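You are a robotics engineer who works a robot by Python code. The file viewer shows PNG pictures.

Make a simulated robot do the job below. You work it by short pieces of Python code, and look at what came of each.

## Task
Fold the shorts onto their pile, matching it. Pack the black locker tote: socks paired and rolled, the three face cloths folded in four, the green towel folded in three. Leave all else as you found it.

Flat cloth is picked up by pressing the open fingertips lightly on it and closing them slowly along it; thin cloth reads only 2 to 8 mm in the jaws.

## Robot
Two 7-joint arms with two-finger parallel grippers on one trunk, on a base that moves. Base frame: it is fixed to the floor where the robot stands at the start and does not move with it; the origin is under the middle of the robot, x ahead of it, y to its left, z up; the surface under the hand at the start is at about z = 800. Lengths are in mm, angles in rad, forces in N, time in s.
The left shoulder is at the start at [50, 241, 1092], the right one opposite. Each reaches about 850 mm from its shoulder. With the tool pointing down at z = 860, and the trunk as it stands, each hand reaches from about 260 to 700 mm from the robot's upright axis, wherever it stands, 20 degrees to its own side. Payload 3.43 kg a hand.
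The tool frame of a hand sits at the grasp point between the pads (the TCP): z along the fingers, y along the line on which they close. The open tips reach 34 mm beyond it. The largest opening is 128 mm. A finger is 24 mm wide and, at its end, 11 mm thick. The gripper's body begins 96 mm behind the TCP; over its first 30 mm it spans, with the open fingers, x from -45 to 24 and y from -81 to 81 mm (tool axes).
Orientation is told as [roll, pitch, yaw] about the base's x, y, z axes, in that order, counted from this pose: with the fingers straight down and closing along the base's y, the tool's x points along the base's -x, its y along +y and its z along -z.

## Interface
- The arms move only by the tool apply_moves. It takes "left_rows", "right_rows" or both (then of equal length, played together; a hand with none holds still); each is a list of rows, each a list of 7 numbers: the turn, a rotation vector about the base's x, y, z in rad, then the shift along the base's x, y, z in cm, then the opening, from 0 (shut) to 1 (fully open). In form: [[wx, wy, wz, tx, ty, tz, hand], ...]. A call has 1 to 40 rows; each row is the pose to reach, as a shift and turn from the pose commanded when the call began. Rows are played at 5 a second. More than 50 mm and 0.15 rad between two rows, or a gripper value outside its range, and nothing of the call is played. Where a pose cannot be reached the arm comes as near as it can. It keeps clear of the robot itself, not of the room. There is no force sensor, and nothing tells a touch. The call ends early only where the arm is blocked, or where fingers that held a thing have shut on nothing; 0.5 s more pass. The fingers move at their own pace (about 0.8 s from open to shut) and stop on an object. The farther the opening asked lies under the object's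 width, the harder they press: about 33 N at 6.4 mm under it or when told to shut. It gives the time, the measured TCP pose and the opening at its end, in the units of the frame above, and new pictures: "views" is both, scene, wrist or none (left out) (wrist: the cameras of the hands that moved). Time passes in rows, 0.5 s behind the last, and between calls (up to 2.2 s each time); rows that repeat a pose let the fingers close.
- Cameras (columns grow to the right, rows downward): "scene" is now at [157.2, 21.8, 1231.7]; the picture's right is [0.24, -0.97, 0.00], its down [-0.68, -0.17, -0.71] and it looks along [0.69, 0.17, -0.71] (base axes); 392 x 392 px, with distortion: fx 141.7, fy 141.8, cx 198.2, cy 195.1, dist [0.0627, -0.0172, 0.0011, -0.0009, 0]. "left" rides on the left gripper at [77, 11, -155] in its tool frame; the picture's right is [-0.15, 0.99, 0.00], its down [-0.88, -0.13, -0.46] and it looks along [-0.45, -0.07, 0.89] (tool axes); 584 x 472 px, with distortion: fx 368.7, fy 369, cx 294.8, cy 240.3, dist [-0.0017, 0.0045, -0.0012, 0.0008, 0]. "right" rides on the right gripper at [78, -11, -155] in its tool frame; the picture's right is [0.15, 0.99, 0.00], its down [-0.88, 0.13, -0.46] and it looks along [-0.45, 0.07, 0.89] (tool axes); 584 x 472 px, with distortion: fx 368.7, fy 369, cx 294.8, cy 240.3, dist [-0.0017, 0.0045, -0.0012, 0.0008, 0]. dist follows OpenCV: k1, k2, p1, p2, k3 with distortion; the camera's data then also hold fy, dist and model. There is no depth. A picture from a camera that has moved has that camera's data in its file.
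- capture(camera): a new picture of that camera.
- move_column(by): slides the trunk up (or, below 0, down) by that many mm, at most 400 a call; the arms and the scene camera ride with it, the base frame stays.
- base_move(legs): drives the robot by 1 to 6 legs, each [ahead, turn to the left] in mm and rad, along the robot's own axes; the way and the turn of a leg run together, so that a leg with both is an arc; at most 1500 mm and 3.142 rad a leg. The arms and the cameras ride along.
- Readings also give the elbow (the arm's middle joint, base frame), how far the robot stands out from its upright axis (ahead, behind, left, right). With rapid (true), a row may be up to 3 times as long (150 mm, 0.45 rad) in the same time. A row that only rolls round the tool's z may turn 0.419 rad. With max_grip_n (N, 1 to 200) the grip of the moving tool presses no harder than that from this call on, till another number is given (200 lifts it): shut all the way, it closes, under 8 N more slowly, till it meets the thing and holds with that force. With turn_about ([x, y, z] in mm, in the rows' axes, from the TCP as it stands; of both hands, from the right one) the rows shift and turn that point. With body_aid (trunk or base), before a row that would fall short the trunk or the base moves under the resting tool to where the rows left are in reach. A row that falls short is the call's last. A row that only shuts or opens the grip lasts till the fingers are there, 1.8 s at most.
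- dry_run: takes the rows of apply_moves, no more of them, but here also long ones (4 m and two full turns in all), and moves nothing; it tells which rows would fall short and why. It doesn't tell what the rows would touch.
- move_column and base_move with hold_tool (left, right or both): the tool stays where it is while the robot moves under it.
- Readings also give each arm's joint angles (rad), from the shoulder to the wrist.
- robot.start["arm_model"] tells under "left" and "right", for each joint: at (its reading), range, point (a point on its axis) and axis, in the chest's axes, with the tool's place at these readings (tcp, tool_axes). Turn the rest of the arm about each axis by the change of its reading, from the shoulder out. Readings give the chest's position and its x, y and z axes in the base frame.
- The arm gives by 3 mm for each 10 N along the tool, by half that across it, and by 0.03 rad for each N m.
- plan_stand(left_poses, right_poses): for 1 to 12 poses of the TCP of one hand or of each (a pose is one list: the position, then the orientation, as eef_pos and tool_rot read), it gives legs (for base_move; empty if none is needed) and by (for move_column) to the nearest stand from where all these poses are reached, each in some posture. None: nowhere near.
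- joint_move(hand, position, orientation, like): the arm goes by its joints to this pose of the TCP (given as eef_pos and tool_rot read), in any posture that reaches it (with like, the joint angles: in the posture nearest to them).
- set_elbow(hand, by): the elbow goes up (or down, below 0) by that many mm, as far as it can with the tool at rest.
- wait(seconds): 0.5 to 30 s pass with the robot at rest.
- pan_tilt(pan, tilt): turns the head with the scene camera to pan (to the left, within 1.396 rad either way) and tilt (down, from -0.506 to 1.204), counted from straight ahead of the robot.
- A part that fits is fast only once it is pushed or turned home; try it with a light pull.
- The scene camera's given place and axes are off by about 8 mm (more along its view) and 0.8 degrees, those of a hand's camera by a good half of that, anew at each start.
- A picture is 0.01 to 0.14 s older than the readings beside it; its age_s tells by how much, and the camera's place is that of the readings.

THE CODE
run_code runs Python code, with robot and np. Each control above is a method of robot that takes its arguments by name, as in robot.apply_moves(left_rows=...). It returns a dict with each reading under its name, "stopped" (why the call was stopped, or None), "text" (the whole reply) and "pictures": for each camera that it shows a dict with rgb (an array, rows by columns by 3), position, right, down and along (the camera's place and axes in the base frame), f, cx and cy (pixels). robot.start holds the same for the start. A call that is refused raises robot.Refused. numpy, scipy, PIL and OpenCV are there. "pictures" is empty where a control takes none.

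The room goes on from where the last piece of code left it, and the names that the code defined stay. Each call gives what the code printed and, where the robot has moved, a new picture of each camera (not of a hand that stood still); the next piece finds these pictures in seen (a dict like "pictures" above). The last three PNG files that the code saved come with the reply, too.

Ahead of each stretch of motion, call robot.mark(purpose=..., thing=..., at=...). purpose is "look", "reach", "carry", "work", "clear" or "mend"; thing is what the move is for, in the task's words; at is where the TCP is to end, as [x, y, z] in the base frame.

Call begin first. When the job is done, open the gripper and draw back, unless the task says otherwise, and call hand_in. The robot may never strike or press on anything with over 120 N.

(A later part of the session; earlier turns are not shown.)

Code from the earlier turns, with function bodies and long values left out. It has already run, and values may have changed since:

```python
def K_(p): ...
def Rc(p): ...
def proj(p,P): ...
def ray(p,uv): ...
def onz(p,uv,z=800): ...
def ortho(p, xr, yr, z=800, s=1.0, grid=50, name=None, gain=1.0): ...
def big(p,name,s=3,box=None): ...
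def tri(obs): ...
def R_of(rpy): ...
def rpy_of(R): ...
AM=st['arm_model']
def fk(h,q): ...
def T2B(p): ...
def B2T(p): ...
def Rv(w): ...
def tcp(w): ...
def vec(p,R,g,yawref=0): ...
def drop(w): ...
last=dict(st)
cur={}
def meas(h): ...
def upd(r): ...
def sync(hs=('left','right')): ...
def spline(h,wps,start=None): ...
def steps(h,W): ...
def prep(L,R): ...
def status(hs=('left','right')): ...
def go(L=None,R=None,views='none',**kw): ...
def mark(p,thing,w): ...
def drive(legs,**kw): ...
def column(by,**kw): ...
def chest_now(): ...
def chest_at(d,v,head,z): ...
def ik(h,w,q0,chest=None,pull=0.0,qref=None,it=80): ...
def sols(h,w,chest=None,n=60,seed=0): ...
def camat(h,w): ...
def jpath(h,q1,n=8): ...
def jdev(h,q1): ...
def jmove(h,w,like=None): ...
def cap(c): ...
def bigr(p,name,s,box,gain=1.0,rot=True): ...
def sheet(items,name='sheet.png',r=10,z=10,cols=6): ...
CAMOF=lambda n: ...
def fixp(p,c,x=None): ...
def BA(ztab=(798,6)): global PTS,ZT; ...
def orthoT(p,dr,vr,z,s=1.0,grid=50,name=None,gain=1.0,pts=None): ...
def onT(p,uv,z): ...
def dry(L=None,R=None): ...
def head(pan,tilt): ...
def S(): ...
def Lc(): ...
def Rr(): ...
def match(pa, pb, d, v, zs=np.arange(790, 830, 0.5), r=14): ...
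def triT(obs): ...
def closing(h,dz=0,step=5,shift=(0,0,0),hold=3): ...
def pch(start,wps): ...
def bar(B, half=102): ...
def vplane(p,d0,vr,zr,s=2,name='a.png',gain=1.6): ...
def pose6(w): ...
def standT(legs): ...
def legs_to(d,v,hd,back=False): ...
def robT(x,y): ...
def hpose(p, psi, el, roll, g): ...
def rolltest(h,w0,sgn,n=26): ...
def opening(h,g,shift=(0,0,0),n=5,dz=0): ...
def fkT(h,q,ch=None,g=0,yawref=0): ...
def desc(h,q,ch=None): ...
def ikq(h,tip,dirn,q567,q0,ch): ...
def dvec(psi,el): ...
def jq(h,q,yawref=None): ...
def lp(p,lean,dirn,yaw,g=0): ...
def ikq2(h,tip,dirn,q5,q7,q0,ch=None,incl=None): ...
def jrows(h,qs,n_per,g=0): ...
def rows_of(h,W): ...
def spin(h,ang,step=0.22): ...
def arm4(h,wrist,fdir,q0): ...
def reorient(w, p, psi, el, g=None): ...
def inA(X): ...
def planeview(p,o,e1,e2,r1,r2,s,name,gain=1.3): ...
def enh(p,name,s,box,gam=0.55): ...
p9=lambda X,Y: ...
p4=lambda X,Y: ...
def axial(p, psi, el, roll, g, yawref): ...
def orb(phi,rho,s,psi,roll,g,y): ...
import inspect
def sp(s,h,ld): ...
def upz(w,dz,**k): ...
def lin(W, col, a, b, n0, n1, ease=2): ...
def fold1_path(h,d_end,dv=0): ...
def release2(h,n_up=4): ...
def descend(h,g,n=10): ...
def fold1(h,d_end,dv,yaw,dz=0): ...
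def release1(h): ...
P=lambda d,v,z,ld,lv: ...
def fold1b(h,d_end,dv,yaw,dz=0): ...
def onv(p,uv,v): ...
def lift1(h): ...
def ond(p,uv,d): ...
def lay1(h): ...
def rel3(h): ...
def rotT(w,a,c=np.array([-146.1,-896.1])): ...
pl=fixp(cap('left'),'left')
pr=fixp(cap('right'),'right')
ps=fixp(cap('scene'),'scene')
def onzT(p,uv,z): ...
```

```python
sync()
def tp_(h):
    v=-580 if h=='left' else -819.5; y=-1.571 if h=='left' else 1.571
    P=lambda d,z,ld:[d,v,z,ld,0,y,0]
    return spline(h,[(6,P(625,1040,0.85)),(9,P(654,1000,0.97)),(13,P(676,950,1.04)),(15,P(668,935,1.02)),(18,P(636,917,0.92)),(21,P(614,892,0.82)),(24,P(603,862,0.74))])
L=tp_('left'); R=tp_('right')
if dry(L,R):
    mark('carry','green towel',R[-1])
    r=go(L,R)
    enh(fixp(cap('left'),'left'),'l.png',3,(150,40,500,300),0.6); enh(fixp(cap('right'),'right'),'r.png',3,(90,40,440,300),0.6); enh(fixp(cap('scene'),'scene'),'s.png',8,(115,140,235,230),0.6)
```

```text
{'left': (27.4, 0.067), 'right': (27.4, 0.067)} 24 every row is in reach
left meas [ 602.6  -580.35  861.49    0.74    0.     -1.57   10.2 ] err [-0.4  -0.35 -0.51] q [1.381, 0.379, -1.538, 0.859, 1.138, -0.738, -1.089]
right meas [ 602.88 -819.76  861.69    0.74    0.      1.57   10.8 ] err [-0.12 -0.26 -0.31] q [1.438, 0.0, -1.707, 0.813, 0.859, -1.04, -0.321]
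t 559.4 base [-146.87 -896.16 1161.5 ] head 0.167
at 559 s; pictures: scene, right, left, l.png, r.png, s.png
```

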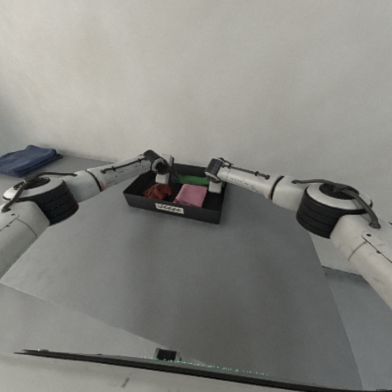

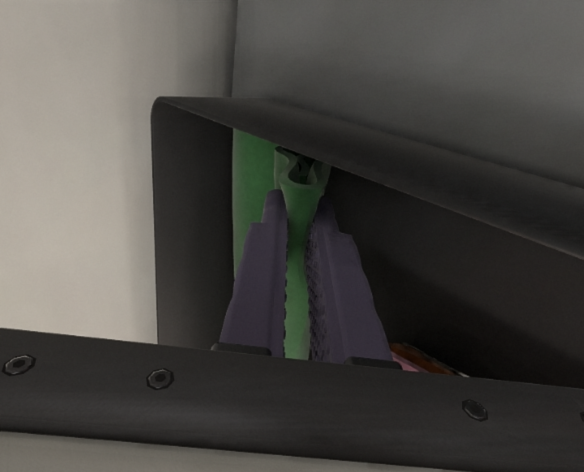

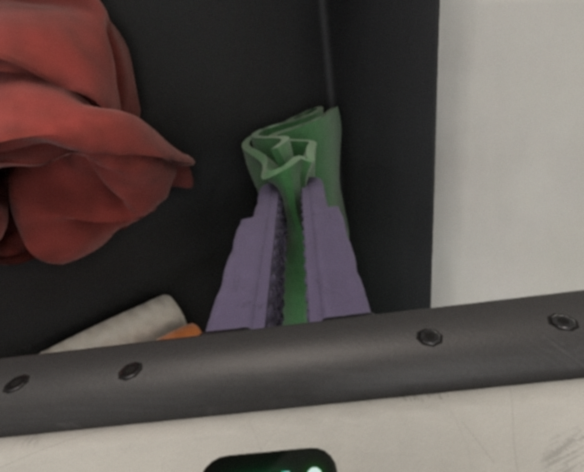

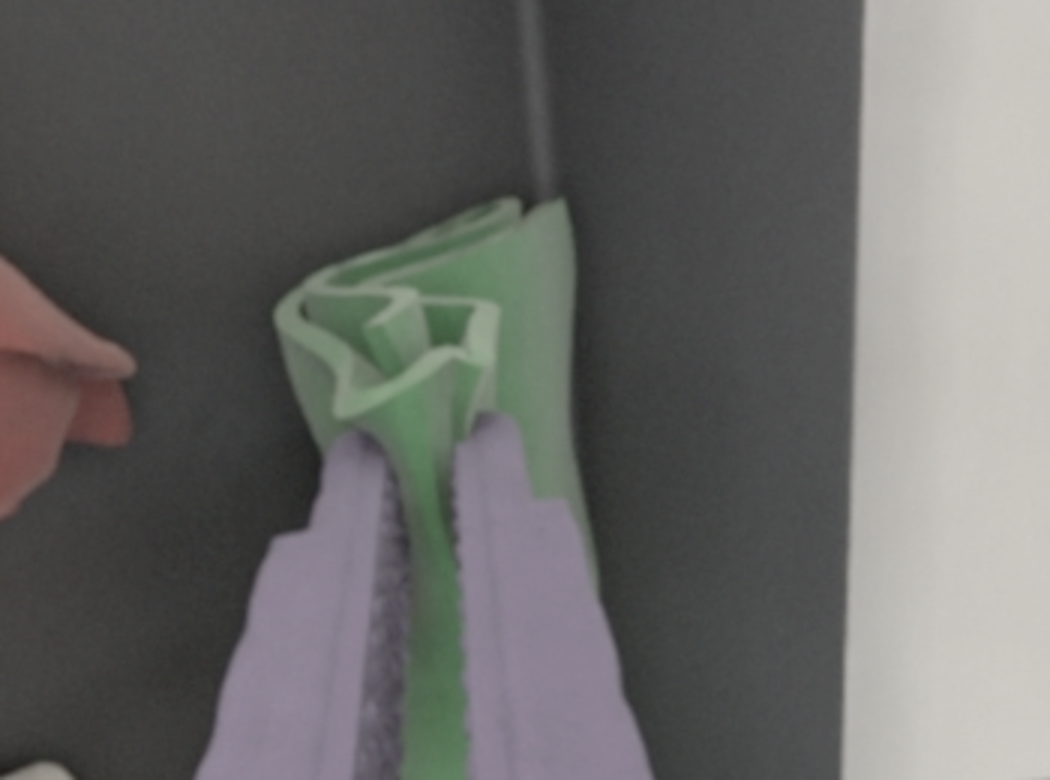

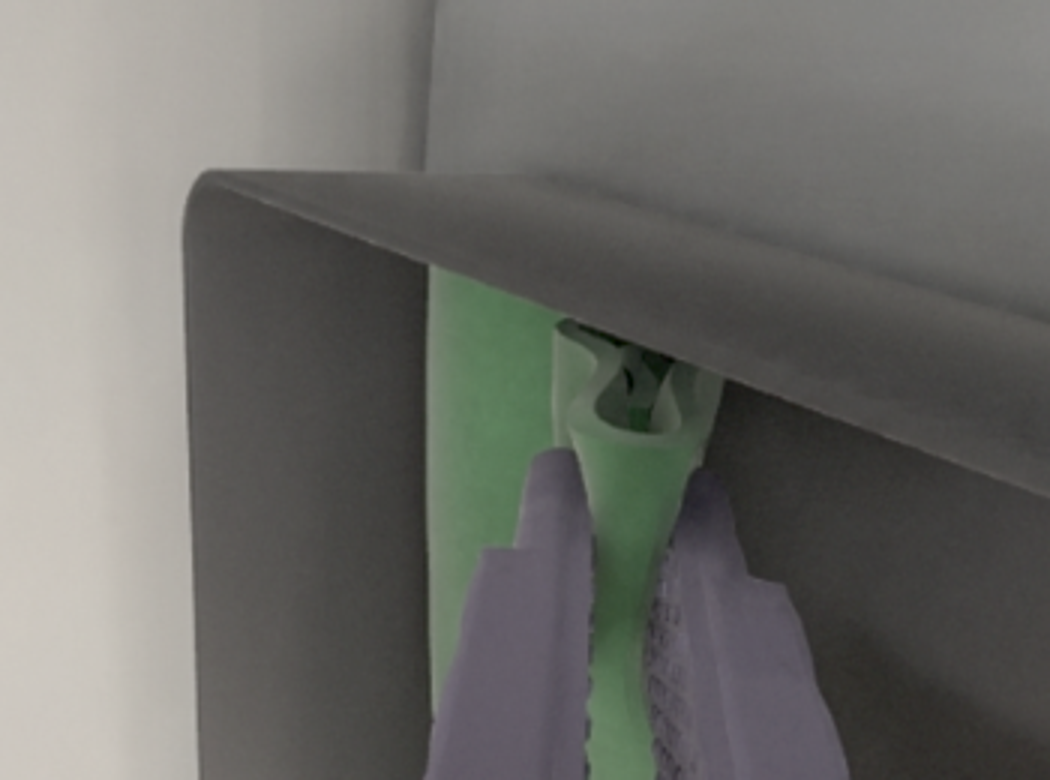

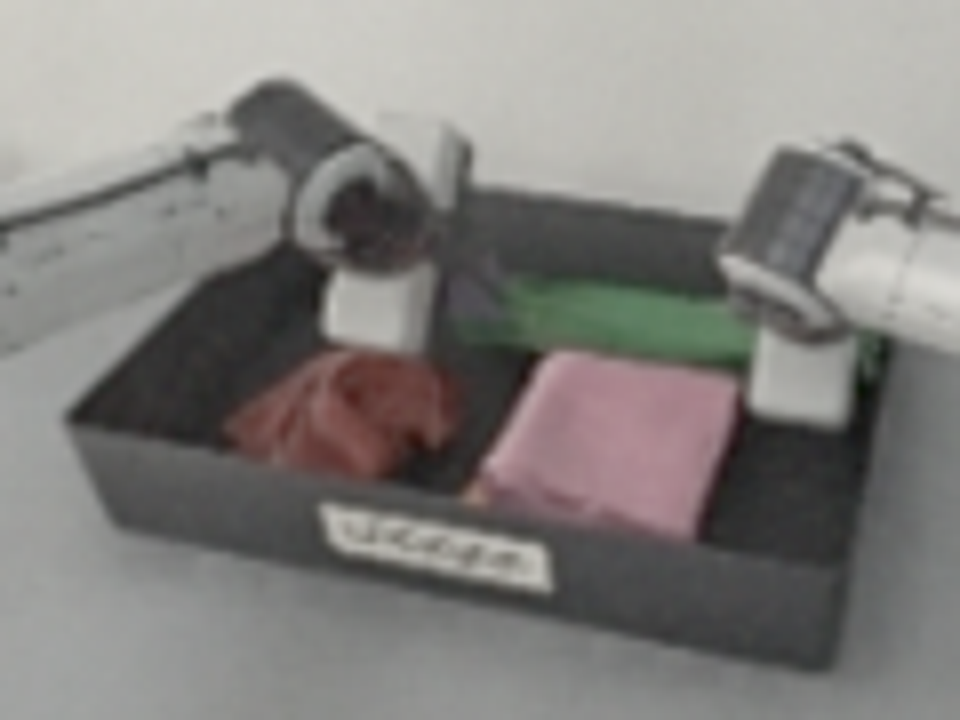

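```python
pl=Lc()
for nm,uv in [('U end',(323,110)),('C edge',(339,107)),('belly',(243,147)),('crest',(265,177)),('A edge',(274,148))]: print(nm,onv(pl,uv,-553),onv(pl,uv,-550))
def tp2(h):
    v=-581 if h=='left' else -820; y=-1.571 if h=='left' else 1.571
    P=lambda d,z,ld:[d,v,z,ld,0,y,0]
    return spline(h,[(4,P(586,835,0.66)),(7,P(573,823,0.6)),(11,P(560,821,0.56))])
L=tp2('left'); R=tp2('right'); dry(L,R)
```

```text
U end [ 706.55 -553.    788.82] [ 691.89 -550.    803.27]
C edge [ 718.26 -553.    795.69] [ 702.83 -550.    809.68]
belly [ 602.91 -553.    822.15] [ 595.05 -550.    834.41]
crest [ 571.47 -553.    883.29] [ 565.67 -550.    891.54]
A edge [ 607.42 -553.    845.86] [ 599.26 -550.    856.56]
{'left': (9.7, 0.026), 'right': (9.7, 0.026)} 11 every row is in reach
at 559 s; pictures: scene
```

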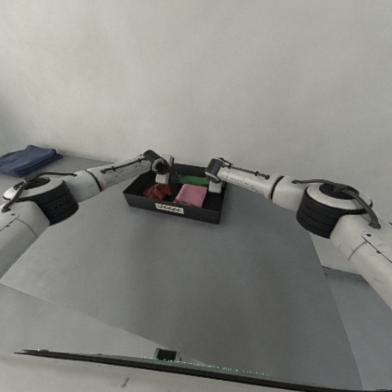

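```python
L[:,2]+=np.linspace(0,2,len(L))
mark('carry','green towel',R[-1])
r=go(L,R)
enh(fixp(cap('left'),'left'),'l.png',2.2,(60,20,500,340),0.6); enh(fixp(cap('right'),'right'),'r.png',2.2,(90,40,530,360),0.6); enh(fixp(cap('scene'),'scene'),'s.png',8,(115,140,235,230),0.6)
```

```text
left meas [ 559.86 -581.11  823.49    0.56    0.     -1.57   10.2 ] err [-0.14 -0.11  0.49] q [1.374, 0.389, -1.564, 0.88, 1.244, -0.881, -1.141]
right meas [ 559.78 -819.49  821.63    0.56    0.      1.57   10.8 ] err [-0.22  0.51  0.63] q [1.393, 0.007, -1.653, 0.827, 0.972, -1.121, -0.405]
t 562.1 base [-146.87 -896.16 1161.8 ] head 0.167
at 562 s; pictures: scene, right, left, l.png, r.png, s.png
```

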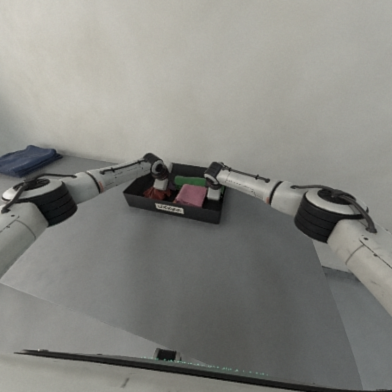

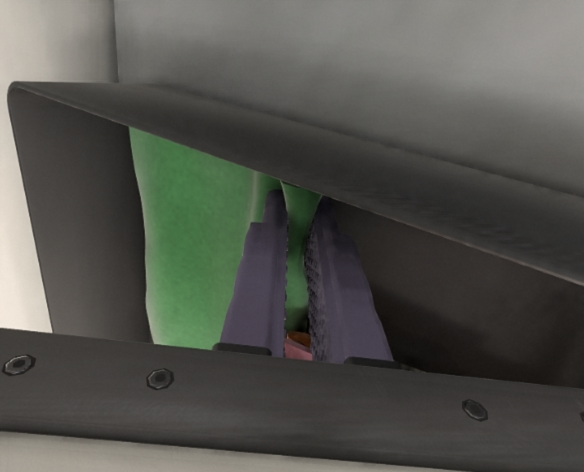

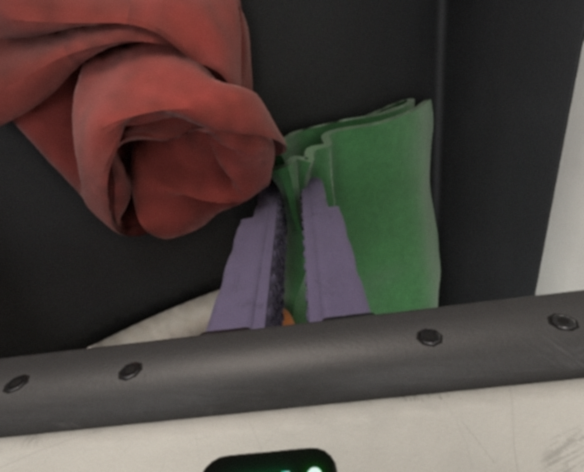

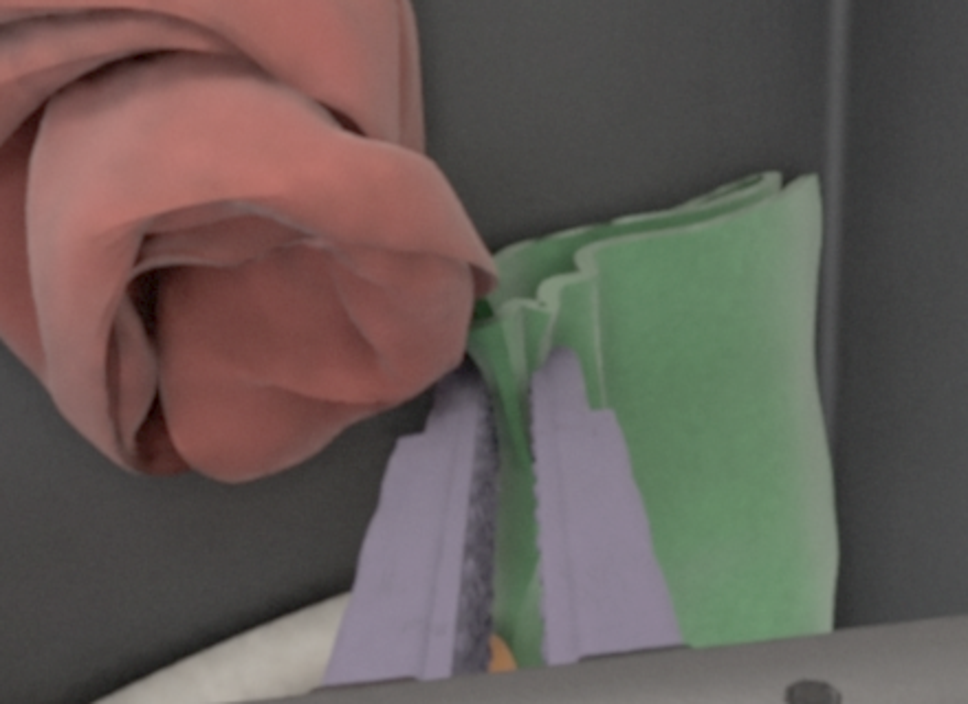

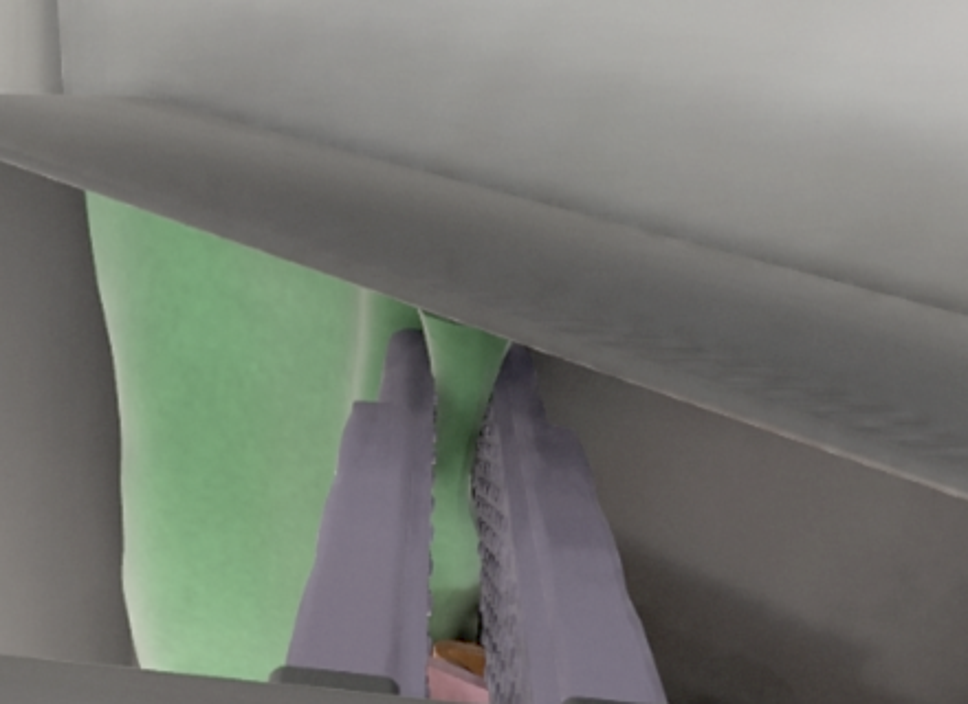

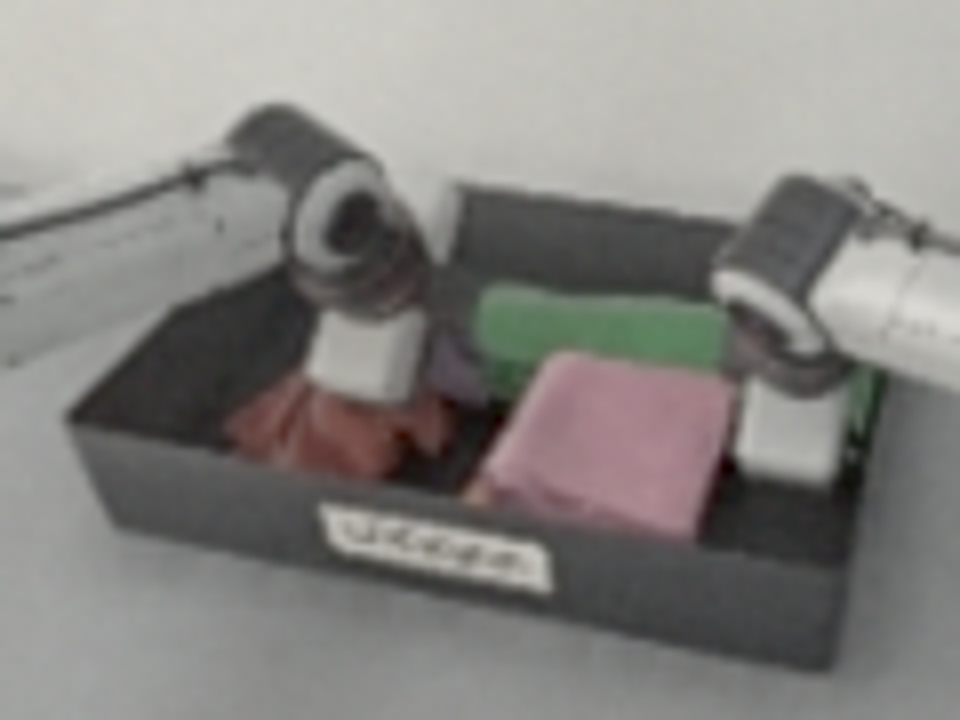

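```python
def rel4(h):
    d,v,z,ld,lv,y,_=cur[h]
    return spline(h,[(1,[d+3,v,z+2,ld,0,y,20]),(3,[d+9,v,z+7,ld,0,y,34]),(8,[d-12,v,z+55,ld-0.03,0,y,36]),(14,[d-45,v,z+150,0.35,0,y,70])])
L=rel4('left'); R=rel4('right')
if dry(L,R):
    mark('clear','green towel',R[-1])
    r=go(L,R)
    enh(fixp(cap('left'),'left'),'l.png',1.7,(0,0,584,360),0.6); enh(fixp(cap('right'),'right'),'r.png',1.7,(0,0,584,360),0.6); enh(fixp(cap('scene'),'scene'),'s.png',8,(115,140,235,230),0.6)
```

```text
{'left': (22.7, 0.042), 'right': (22.7, 0.042)} 14 every row is in reach
left meas [ 515.24 -581.22  973.2     0.35   -0.     -1.57   70.7 ] err [ 0.24 -0.22  0.2 ] q [1.656, 0.393, -1.497, 0.89, 1.452, -1.37, -1.234]
right meas [ 515.18 -819.82  971.      0.35    0.      1.57   70.1 ] err [ 0.18  0.18 -0.  ] q [1.649, 0.019, -1.473, 0.852, 1.269, -1.504, -0.579]
t 565.7 base [-146.87 -896.16 1160.2 ] head 0.167
at 566 s; pictures: scene, right, left, l.png, r.png, s.png
```

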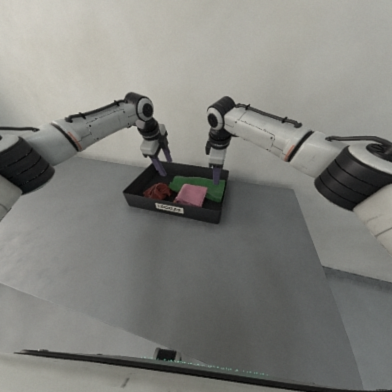

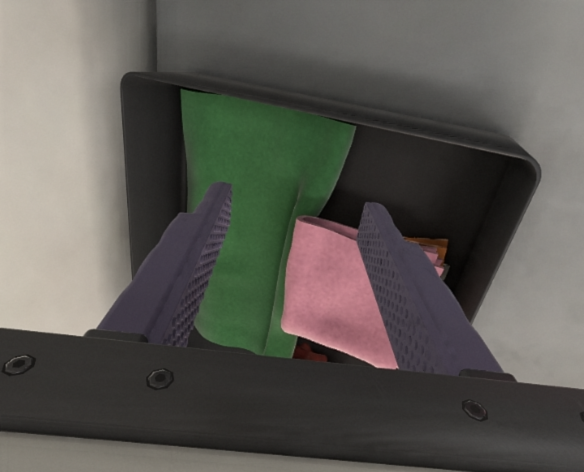

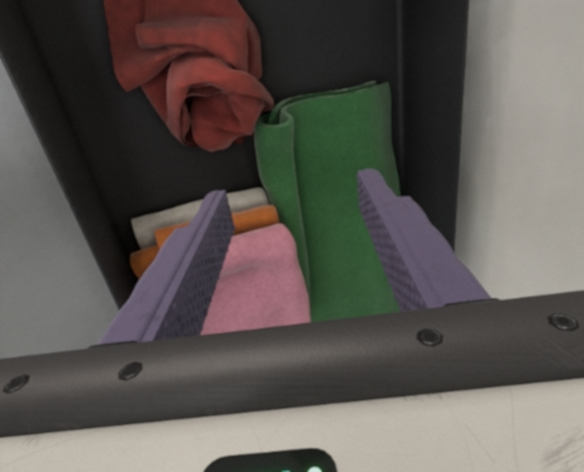

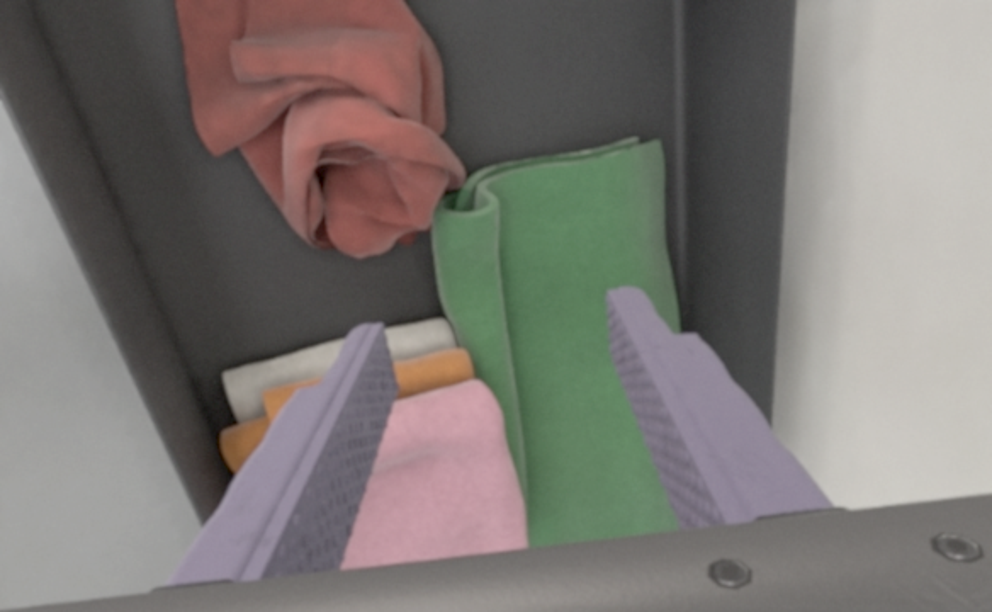

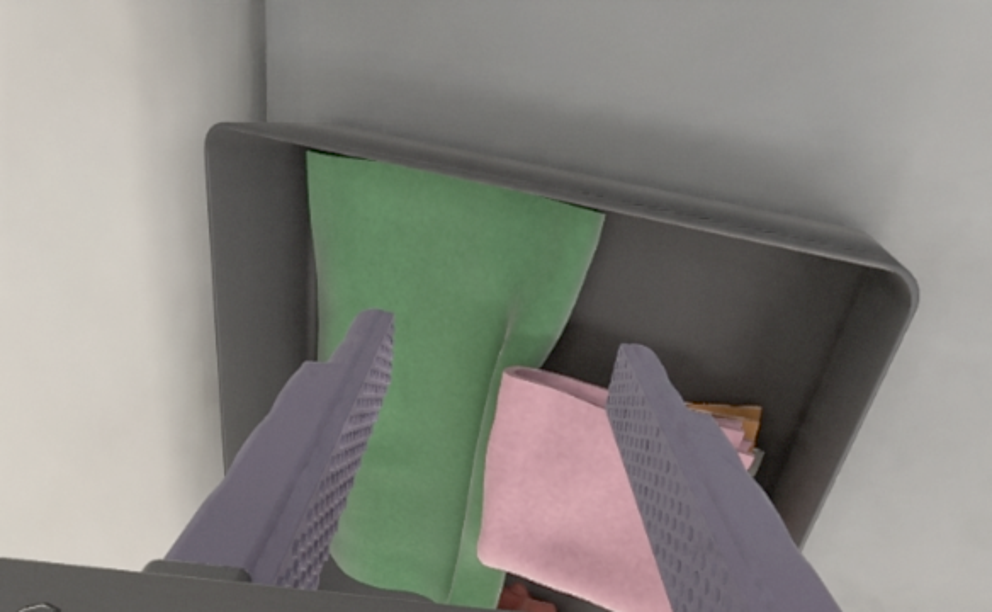

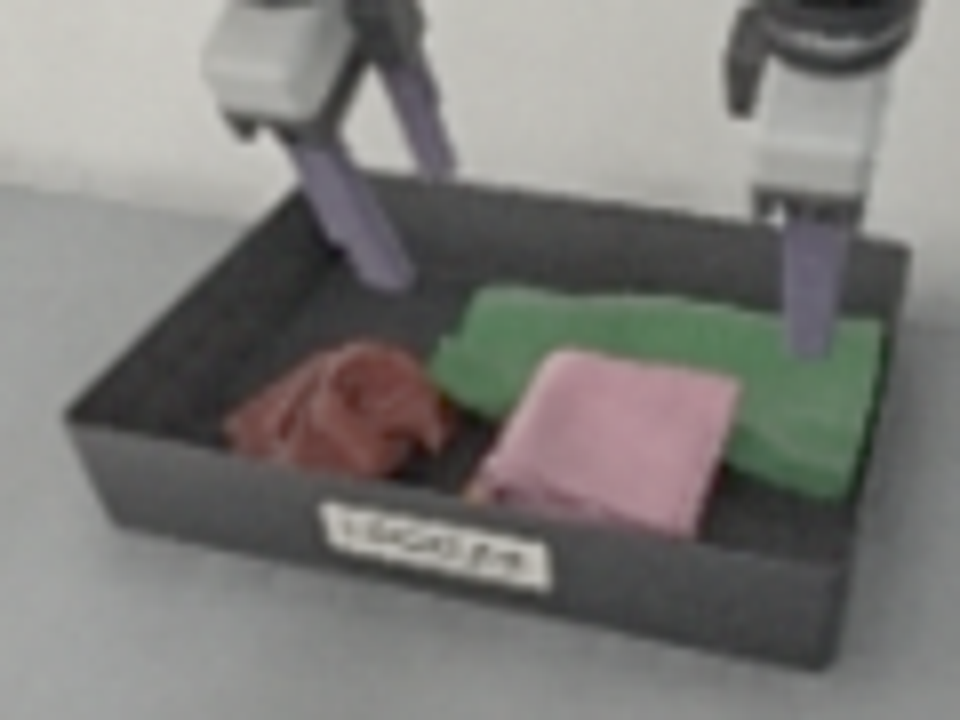

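```python
pl=Lc(); pr=Rr()
orthoT(pl,(380,730),(-880,-410),820,2,grid=50,name='o.png',gain=2)
orthoT(pr,(380,730),(-880,-410),820,2,grid=50,name='o1.png',gain=2)
enh(pl,'l.png',5.5,(235,70,410,200),0.6)
for nm,uv in [('C far',(388,82)),('U end',(375,82)),('ridge near',(257,124)),('ridge far',(291,121)),('root',(283,108))]: print(nm,onv(pl,uv,-550),onv(pl,uv,-553))
print(onT(pr,(181,89),818),onT(pr,(356,126),815))
```

```text
C far [ 678.75 -550.    814.38] [ 694.17 -553.    790.29]
U end [ 676.42 -550.    793.98] [ 691.68 -553.    768.45]
ridge near [ 522.03 -550.    893.47] [ 526.37 -553.    874.97]
ridge far [ 541.59 -550.    910.23] [ 547.31 -553.    892.92]
root [ 558.57 -550.    842.68] [ 565.5  -553.    820.59]
[[ 694.76 -846.75  818.  ]] [[ 518.15 -846.78  815.  ]]
at 566 s; pictures: o.png, o1.png, l.png
```

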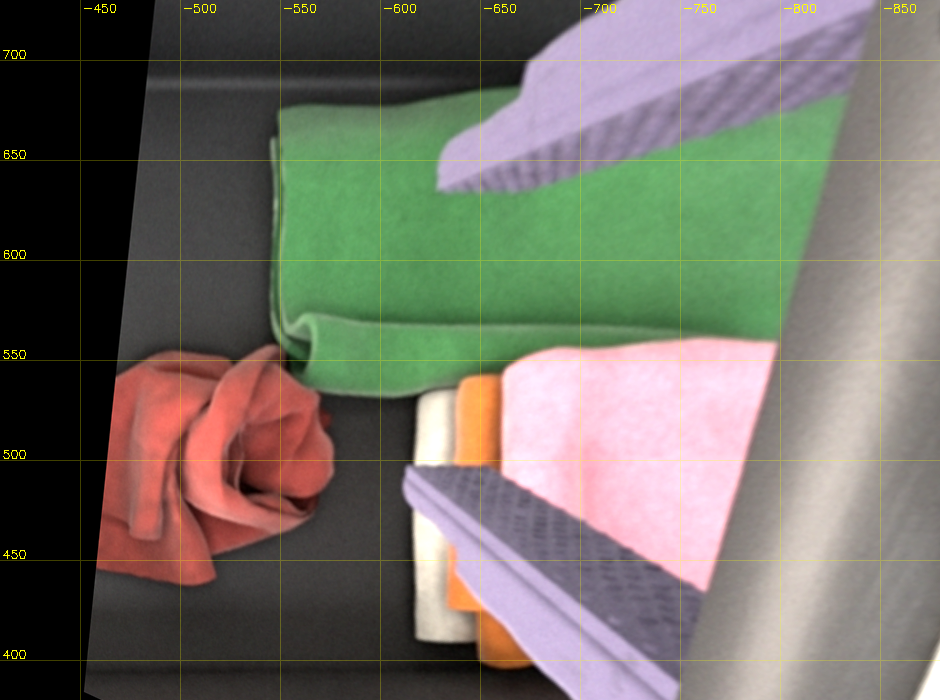

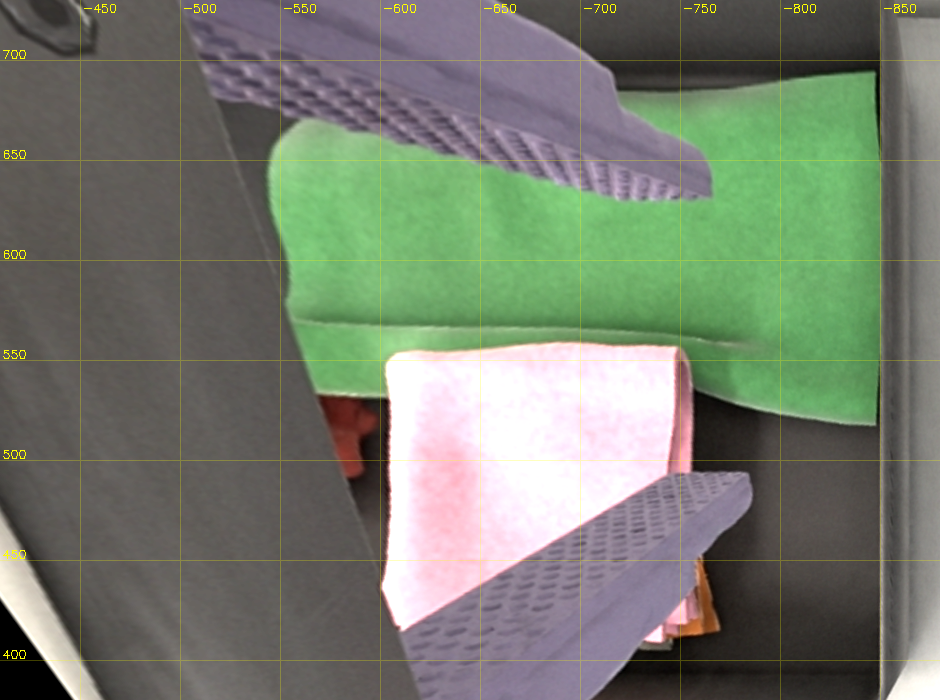

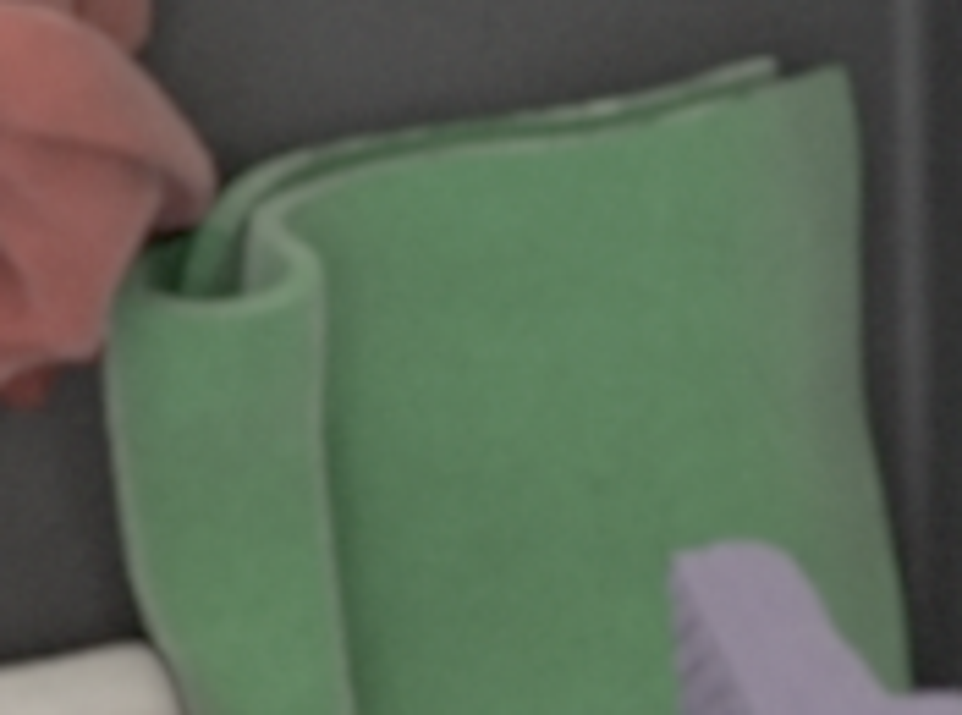

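```python
ps=S()
enh(ps,'s.png',20,(155,168,200,200),0.6); enh(pr,'r.png',7,(220,290,340,370),0.6)
print(triT([(pl,(291,121)),(ps,(170.2,182.3))]))
print(triT([(pl,(291,121)),(pr,(262,357))]))
print(triT([(pl,(388,82)),(ps,(175,176.3))]))
```

```text
(array([ 562.91, -561.06,  845.1 ]), [array([-0.3, -0.2]), array([ 0., -0.])])
(array([ 567.23, -563.6 ,  831.7 ]), [array([-0.4,  0.1]), array([-0.3, -0. ])])
(array([ 673.39, -546.02,  813.  ]), [array([-5.7, -3.4]), array([ 0.8, -0.7])])
at 566 s; pictures: s.png, r.png
```

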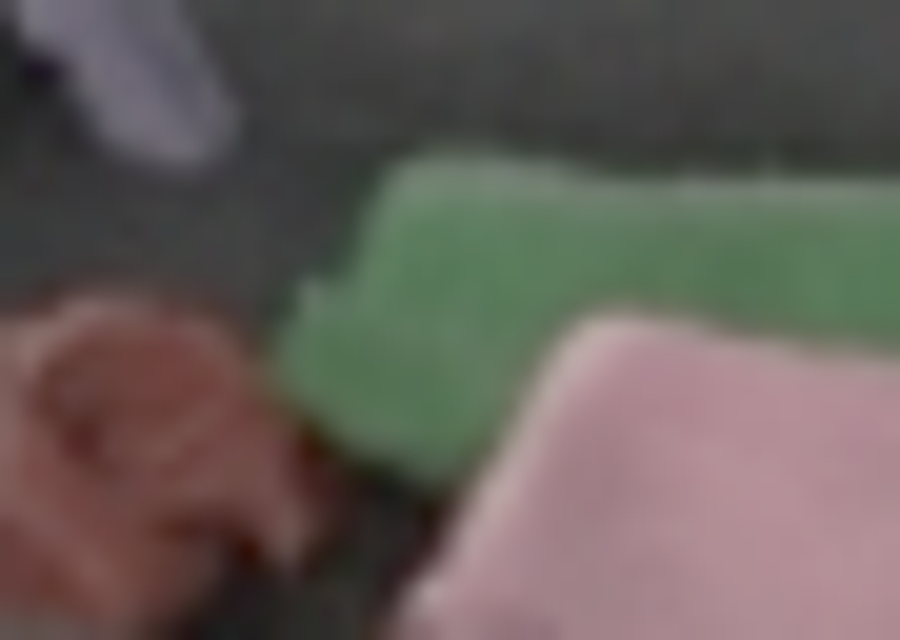

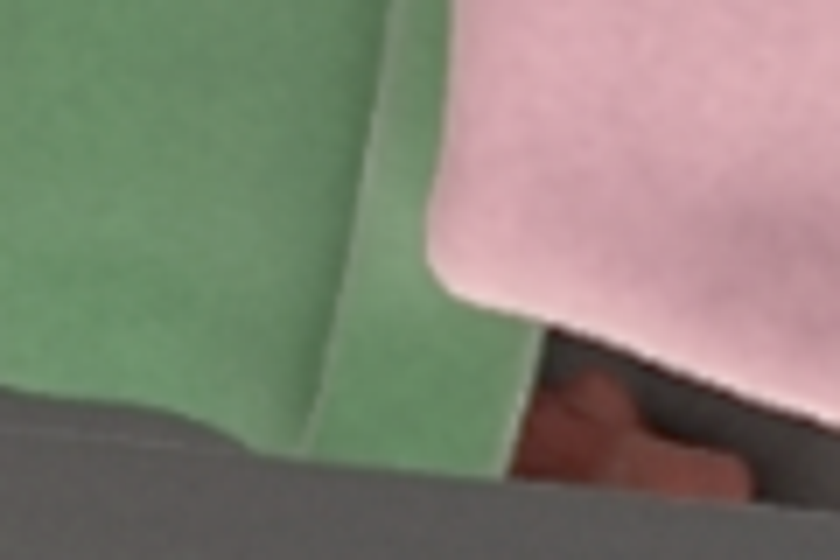

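```python
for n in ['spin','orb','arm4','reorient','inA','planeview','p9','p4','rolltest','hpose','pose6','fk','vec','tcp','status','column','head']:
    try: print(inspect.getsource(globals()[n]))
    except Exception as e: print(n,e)
print(AM['left']['range'])
import linecache
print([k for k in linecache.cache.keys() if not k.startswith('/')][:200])
enh(pl,'l.png',5.5,(95,0,290,165),0.7)
```

```text
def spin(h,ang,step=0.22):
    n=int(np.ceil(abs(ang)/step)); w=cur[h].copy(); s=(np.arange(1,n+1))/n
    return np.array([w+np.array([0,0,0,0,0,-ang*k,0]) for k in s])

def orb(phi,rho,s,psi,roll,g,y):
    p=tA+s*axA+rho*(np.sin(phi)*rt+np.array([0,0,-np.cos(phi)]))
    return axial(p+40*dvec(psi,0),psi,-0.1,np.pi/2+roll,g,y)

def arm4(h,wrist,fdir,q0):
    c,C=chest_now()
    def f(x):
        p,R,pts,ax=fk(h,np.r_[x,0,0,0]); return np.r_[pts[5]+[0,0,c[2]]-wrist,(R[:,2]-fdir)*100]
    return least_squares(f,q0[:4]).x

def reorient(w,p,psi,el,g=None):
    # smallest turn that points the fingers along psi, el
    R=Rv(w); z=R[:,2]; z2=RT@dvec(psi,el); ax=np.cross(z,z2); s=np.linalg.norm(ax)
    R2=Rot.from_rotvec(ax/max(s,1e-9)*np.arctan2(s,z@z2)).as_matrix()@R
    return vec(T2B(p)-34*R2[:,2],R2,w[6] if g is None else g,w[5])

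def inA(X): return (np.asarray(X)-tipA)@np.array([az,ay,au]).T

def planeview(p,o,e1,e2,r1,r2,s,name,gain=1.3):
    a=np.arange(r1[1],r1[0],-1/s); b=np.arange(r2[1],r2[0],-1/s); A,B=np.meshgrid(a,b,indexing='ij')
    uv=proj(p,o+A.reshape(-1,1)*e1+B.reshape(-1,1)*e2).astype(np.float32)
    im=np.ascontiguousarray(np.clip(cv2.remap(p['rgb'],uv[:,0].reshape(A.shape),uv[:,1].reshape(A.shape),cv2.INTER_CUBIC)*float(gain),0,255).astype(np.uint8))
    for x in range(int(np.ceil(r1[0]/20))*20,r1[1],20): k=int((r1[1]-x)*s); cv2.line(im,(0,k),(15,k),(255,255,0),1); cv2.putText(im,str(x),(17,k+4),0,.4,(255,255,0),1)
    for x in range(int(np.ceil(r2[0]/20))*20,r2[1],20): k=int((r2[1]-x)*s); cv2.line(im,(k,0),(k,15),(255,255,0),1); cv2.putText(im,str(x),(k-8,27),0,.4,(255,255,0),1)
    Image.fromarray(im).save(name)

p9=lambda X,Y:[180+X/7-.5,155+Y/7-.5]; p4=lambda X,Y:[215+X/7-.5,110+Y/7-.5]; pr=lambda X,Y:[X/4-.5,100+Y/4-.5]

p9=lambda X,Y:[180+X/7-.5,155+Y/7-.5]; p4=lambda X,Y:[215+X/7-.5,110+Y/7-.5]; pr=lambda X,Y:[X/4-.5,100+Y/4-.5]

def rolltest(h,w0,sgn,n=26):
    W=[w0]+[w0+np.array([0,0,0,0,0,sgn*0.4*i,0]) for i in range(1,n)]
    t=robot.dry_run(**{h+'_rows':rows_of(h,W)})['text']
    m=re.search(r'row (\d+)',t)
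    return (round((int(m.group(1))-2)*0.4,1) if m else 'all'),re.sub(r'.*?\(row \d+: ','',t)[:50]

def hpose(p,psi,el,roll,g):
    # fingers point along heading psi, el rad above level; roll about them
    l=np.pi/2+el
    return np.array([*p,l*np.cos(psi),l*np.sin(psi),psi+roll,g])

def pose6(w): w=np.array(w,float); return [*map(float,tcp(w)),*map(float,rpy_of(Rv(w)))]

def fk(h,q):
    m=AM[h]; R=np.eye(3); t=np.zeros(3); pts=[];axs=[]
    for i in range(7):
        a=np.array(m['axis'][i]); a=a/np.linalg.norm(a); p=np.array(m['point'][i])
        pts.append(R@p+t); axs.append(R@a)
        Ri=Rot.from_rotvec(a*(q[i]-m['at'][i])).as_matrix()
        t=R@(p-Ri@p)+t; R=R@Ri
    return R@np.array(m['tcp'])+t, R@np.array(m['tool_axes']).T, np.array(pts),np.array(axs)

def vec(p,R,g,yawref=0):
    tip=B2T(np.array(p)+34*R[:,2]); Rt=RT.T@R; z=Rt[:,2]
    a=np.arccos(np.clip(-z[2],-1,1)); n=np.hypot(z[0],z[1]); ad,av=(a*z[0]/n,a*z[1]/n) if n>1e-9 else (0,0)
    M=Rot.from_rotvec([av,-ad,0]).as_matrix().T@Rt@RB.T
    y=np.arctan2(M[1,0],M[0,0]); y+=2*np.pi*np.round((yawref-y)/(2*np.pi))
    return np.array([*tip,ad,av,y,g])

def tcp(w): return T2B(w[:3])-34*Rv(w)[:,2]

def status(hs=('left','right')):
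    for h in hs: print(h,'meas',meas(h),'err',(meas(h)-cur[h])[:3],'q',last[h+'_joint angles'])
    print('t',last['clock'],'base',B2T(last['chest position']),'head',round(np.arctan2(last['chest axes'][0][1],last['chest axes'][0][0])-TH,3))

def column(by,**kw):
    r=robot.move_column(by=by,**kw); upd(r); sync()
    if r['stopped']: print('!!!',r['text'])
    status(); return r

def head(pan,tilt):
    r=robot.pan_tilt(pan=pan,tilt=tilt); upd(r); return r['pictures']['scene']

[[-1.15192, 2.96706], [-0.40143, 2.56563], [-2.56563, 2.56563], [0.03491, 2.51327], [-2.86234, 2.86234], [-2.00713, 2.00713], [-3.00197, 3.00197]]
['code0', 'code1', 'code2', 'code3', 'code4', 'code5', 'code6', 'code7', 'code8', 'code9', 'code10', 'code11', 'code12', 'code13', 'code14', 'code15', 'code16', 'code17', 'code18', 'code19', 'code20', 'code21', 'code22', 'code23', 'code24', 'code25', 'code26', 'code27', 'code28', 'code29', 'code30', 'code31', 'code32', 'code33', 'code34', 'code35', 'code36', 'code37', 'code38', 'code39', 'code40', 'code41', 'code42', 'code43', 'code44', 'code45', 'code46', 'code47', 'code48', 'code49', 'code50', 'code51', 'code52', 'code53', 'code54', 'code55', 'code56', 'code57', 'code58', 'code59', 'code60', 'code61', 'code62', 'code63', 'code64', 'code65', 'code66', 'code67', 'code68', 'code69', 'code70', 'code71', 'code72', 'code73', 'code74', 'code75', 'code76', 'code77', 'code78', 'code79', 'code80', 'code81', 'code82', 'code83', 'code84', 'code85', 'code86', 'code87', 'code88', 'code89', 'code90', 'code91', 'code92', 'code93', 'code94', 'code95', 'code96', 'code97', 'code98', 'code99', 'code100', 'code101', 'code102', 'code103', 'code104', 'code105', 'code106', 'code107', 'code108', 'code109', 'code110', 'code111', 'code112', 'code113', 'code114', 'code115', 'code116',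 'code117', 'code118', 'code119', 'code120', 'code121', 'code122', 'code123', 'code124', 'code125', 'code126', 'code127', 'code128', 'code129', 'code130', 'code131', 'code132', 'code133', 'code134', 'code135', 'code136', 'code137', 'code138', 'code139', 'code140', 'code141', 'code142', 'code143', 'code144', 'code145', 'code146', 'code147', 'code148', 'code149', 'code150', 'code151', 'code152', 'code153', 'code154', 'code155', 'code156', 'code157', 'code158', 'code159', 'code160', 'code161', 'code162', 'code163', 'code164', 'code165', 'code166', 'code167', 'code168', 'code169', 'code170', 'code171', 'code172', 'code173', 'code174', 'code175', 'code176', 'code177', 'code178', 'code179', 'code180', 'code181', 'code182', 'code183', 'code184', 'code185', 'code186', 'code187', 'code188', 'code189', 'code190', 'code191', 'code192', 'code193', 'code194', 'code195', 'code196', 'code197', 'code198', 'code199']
at 566 s; pictures: l.png
```

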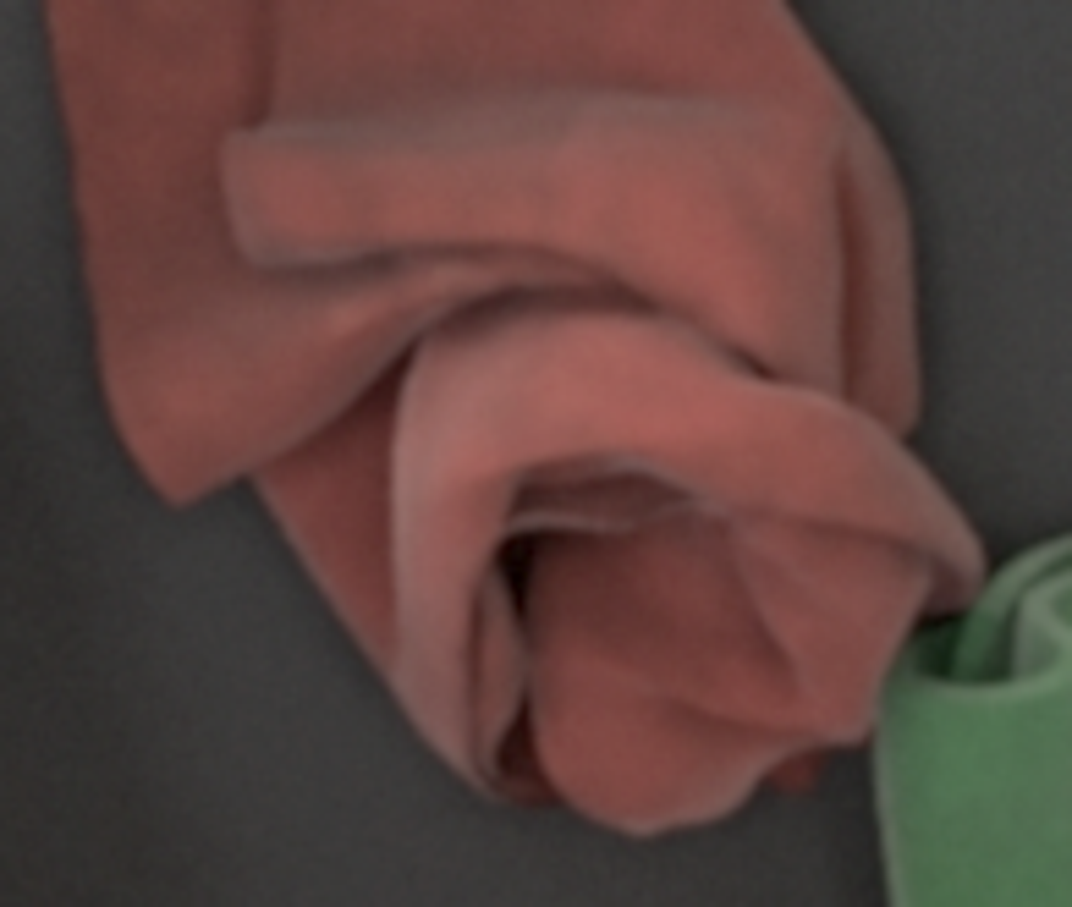

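```python
keys=sorted([k for k in linecache.cache if k.startswith('code')],key=lambda k:int(k[4:]))
src={k:''.join(linecache.cache[k][2]) for k in keys}
ch=chest_at(-146.9,-896.2,-0.04,1160)
lo,hi=np.array(AM['right']['range']).T
def track(h,W,q0,ch,every=1):
    q=np.array(q0,float); out=[]
    for w in W:
        q,e,a,el=ik(h,w,q,ch,it=30); out.append(np.r_[q,e,a,el[2]+ch[0][2]])
    return np.array(out)
# left pinch
for ld,lv in [(0.05,0.0),(0.05,0.15),(0.1,0.1)]:
    q,e,a,el=ik('left',np.array([483,-455,806,ld,lv,-1.571,46]),last['left_joint angles'],ch,qref=last['left_joint angles']); print(ld,lv,q,round(e,1))
# right mandrel: range of q7 over the postures
for psi in (1.45,1.2,1.0):
  for (z,el,roll) in [(930,-0.6,-np.pi/2),(1210,0.3,-1.0),(1210,0.7,1.8),(1210,0.05,2.8)]:
    w=axial([285,-875,z],psi,el,roll,0,0); ss=[s for s in sols('right',w,ch,40) if s[1][5]<0]
    if ss:
        Q=np.array([s[1] for s in ss]); print(psi,z,el,round(roll,2),'q7',Q[:,6].min().round(2),Q[:,6].max().round(2),'best',ss[0][1],'elb',(ss[0][2]+[0,0,1160]).round(0))
    else: print(psi,z,el,roll,None)
```

```text
0.05 0.0 [ 1.4   0.65 -1.5   0.54  1.54 -1.38 -1.64] 0.0
0.05 0.15 [ 1.43  0.67 -1.6   0.7   1.43 -1.37 -1.46] 0.0
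0.1 0.1 [ 1.42  0.74 -1.58  0.8   1.46 -1.32 -1.45] 0.0
1.45 930 -0.6 -1.57 q7 -1.88 -0.53 best [ 0.79  0.64 -0.86  1.95  1.51 -1.07 -0.53] elb [ 243. -413.  987.]
1.45 1210 0.3 -1.0 q7 -2.13 -0.1 best [ 1.86  0.86 -2.03  2.01 -2.1  -0.71 -1.96] elb [ 259. -465. 1214.]
1.45 1210 0.7 1.8 q7 0.44 2.31 best [ 1.25  0.73 -1.58  1.88 -2.18 -0.89  0.64] elb [ 282. -433. 1083.]
1.45 1210 0.05 2.8 q7 -2.97 2.63 best [ 0.82  0.52 -0.44  2.01  1.87 -0.91 -2.42] elb [ 262. -388.  987.]
1.2 930 -0.6 -1.57 q7 -0.56 1.47 best [ 0.63  0.6  -0.76  2.15  1.12 -1.08 -0.16] elb [ 217. -405.  956.]
1.2 1210 0.3 -1.0 q7 -2.67 0.12 best [ 2.    0.87 -2.17  2.24 -1.45 -0.67 -2.63] elb [ 247. -468. 1239.]
1.2 1210 0.7 1.8 q7 0.05 2.21 best [ 1.65  0.67 -2.1   2.06 -1.6  -1.16  0.05] elb [ 304. -419. 1170.]
1.2 1210 0.05 2.8 q7 -2.33 1.35 best [ 1.69  1.02 -1.57  2.26 -0.77 -0.01  0.55] elb [ 229. -494. 1182.]
1.0 930 -0.6 -1.57 q7 -0.45 1.61 best [ 1.93  0.62 -2.26  2.28  0.18 -0.45  1.61] elb [ 299. -409. 1240.]
1.0 1210 0.3 -1.0 q7 -2.97 2.97 best [ 1.58  0.94 -1.71  2.4  -0.85 -0.58  2.85] elb [ 250. -479. 1160.]
1.0 1210 0.7 1.8 q7 -0.33 2.11 best [ 1.39  0.71 -1.83  2.17 -1.48 -1.03 -0.32] elb [ 292. -429. 1110.]
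1.0 1210 0.05 2.8 q7 -2.24 0.89 best [-0.62  2.42  0.7   2.43 -0.77 -0.64  0.89] elb [ 202. -437. 1347.]
at 566 s; pictures: none, as the robot has not moved
```

```python
ps=fixp(cap('scene'),'scene'); pl=fixp(cap('left'),'left'); pr=fixp(cap('right'),'right')
big(ps,'s.png',3,None) if False else None
print(list(src.keys())[-40:])
```

```text
['code172', 'code173', 'code174', 'code175', 'code176', 'code177', 'code178', 'code179', 'code180', 'code181', 'code182', 'code183', 'code184', 'code185', 'code186', 'code187', 'code188', 'code189', 'code190', 'code191', 'code192', 'code193', 'code194', 'code195', 'code196', 'code197', 'code198', 'code199', 'code200', 'code201', 'code202', 'code203', 'code204', 'code205', 'code206', 'code207', 'code208', 'code209', 'code210', 'code211']
at 566 s; pictures: none, as the robot has not moved
```

```python
big(ps,'s.png',2.5); enh(pl,'l.png',1.8,(0,0,584,472),0.7); enh(pr,'r.png',1.8,(0,0,584,472),0.7)
```

```text
at 566 s; pictures: s.png, l.png, r.png
```

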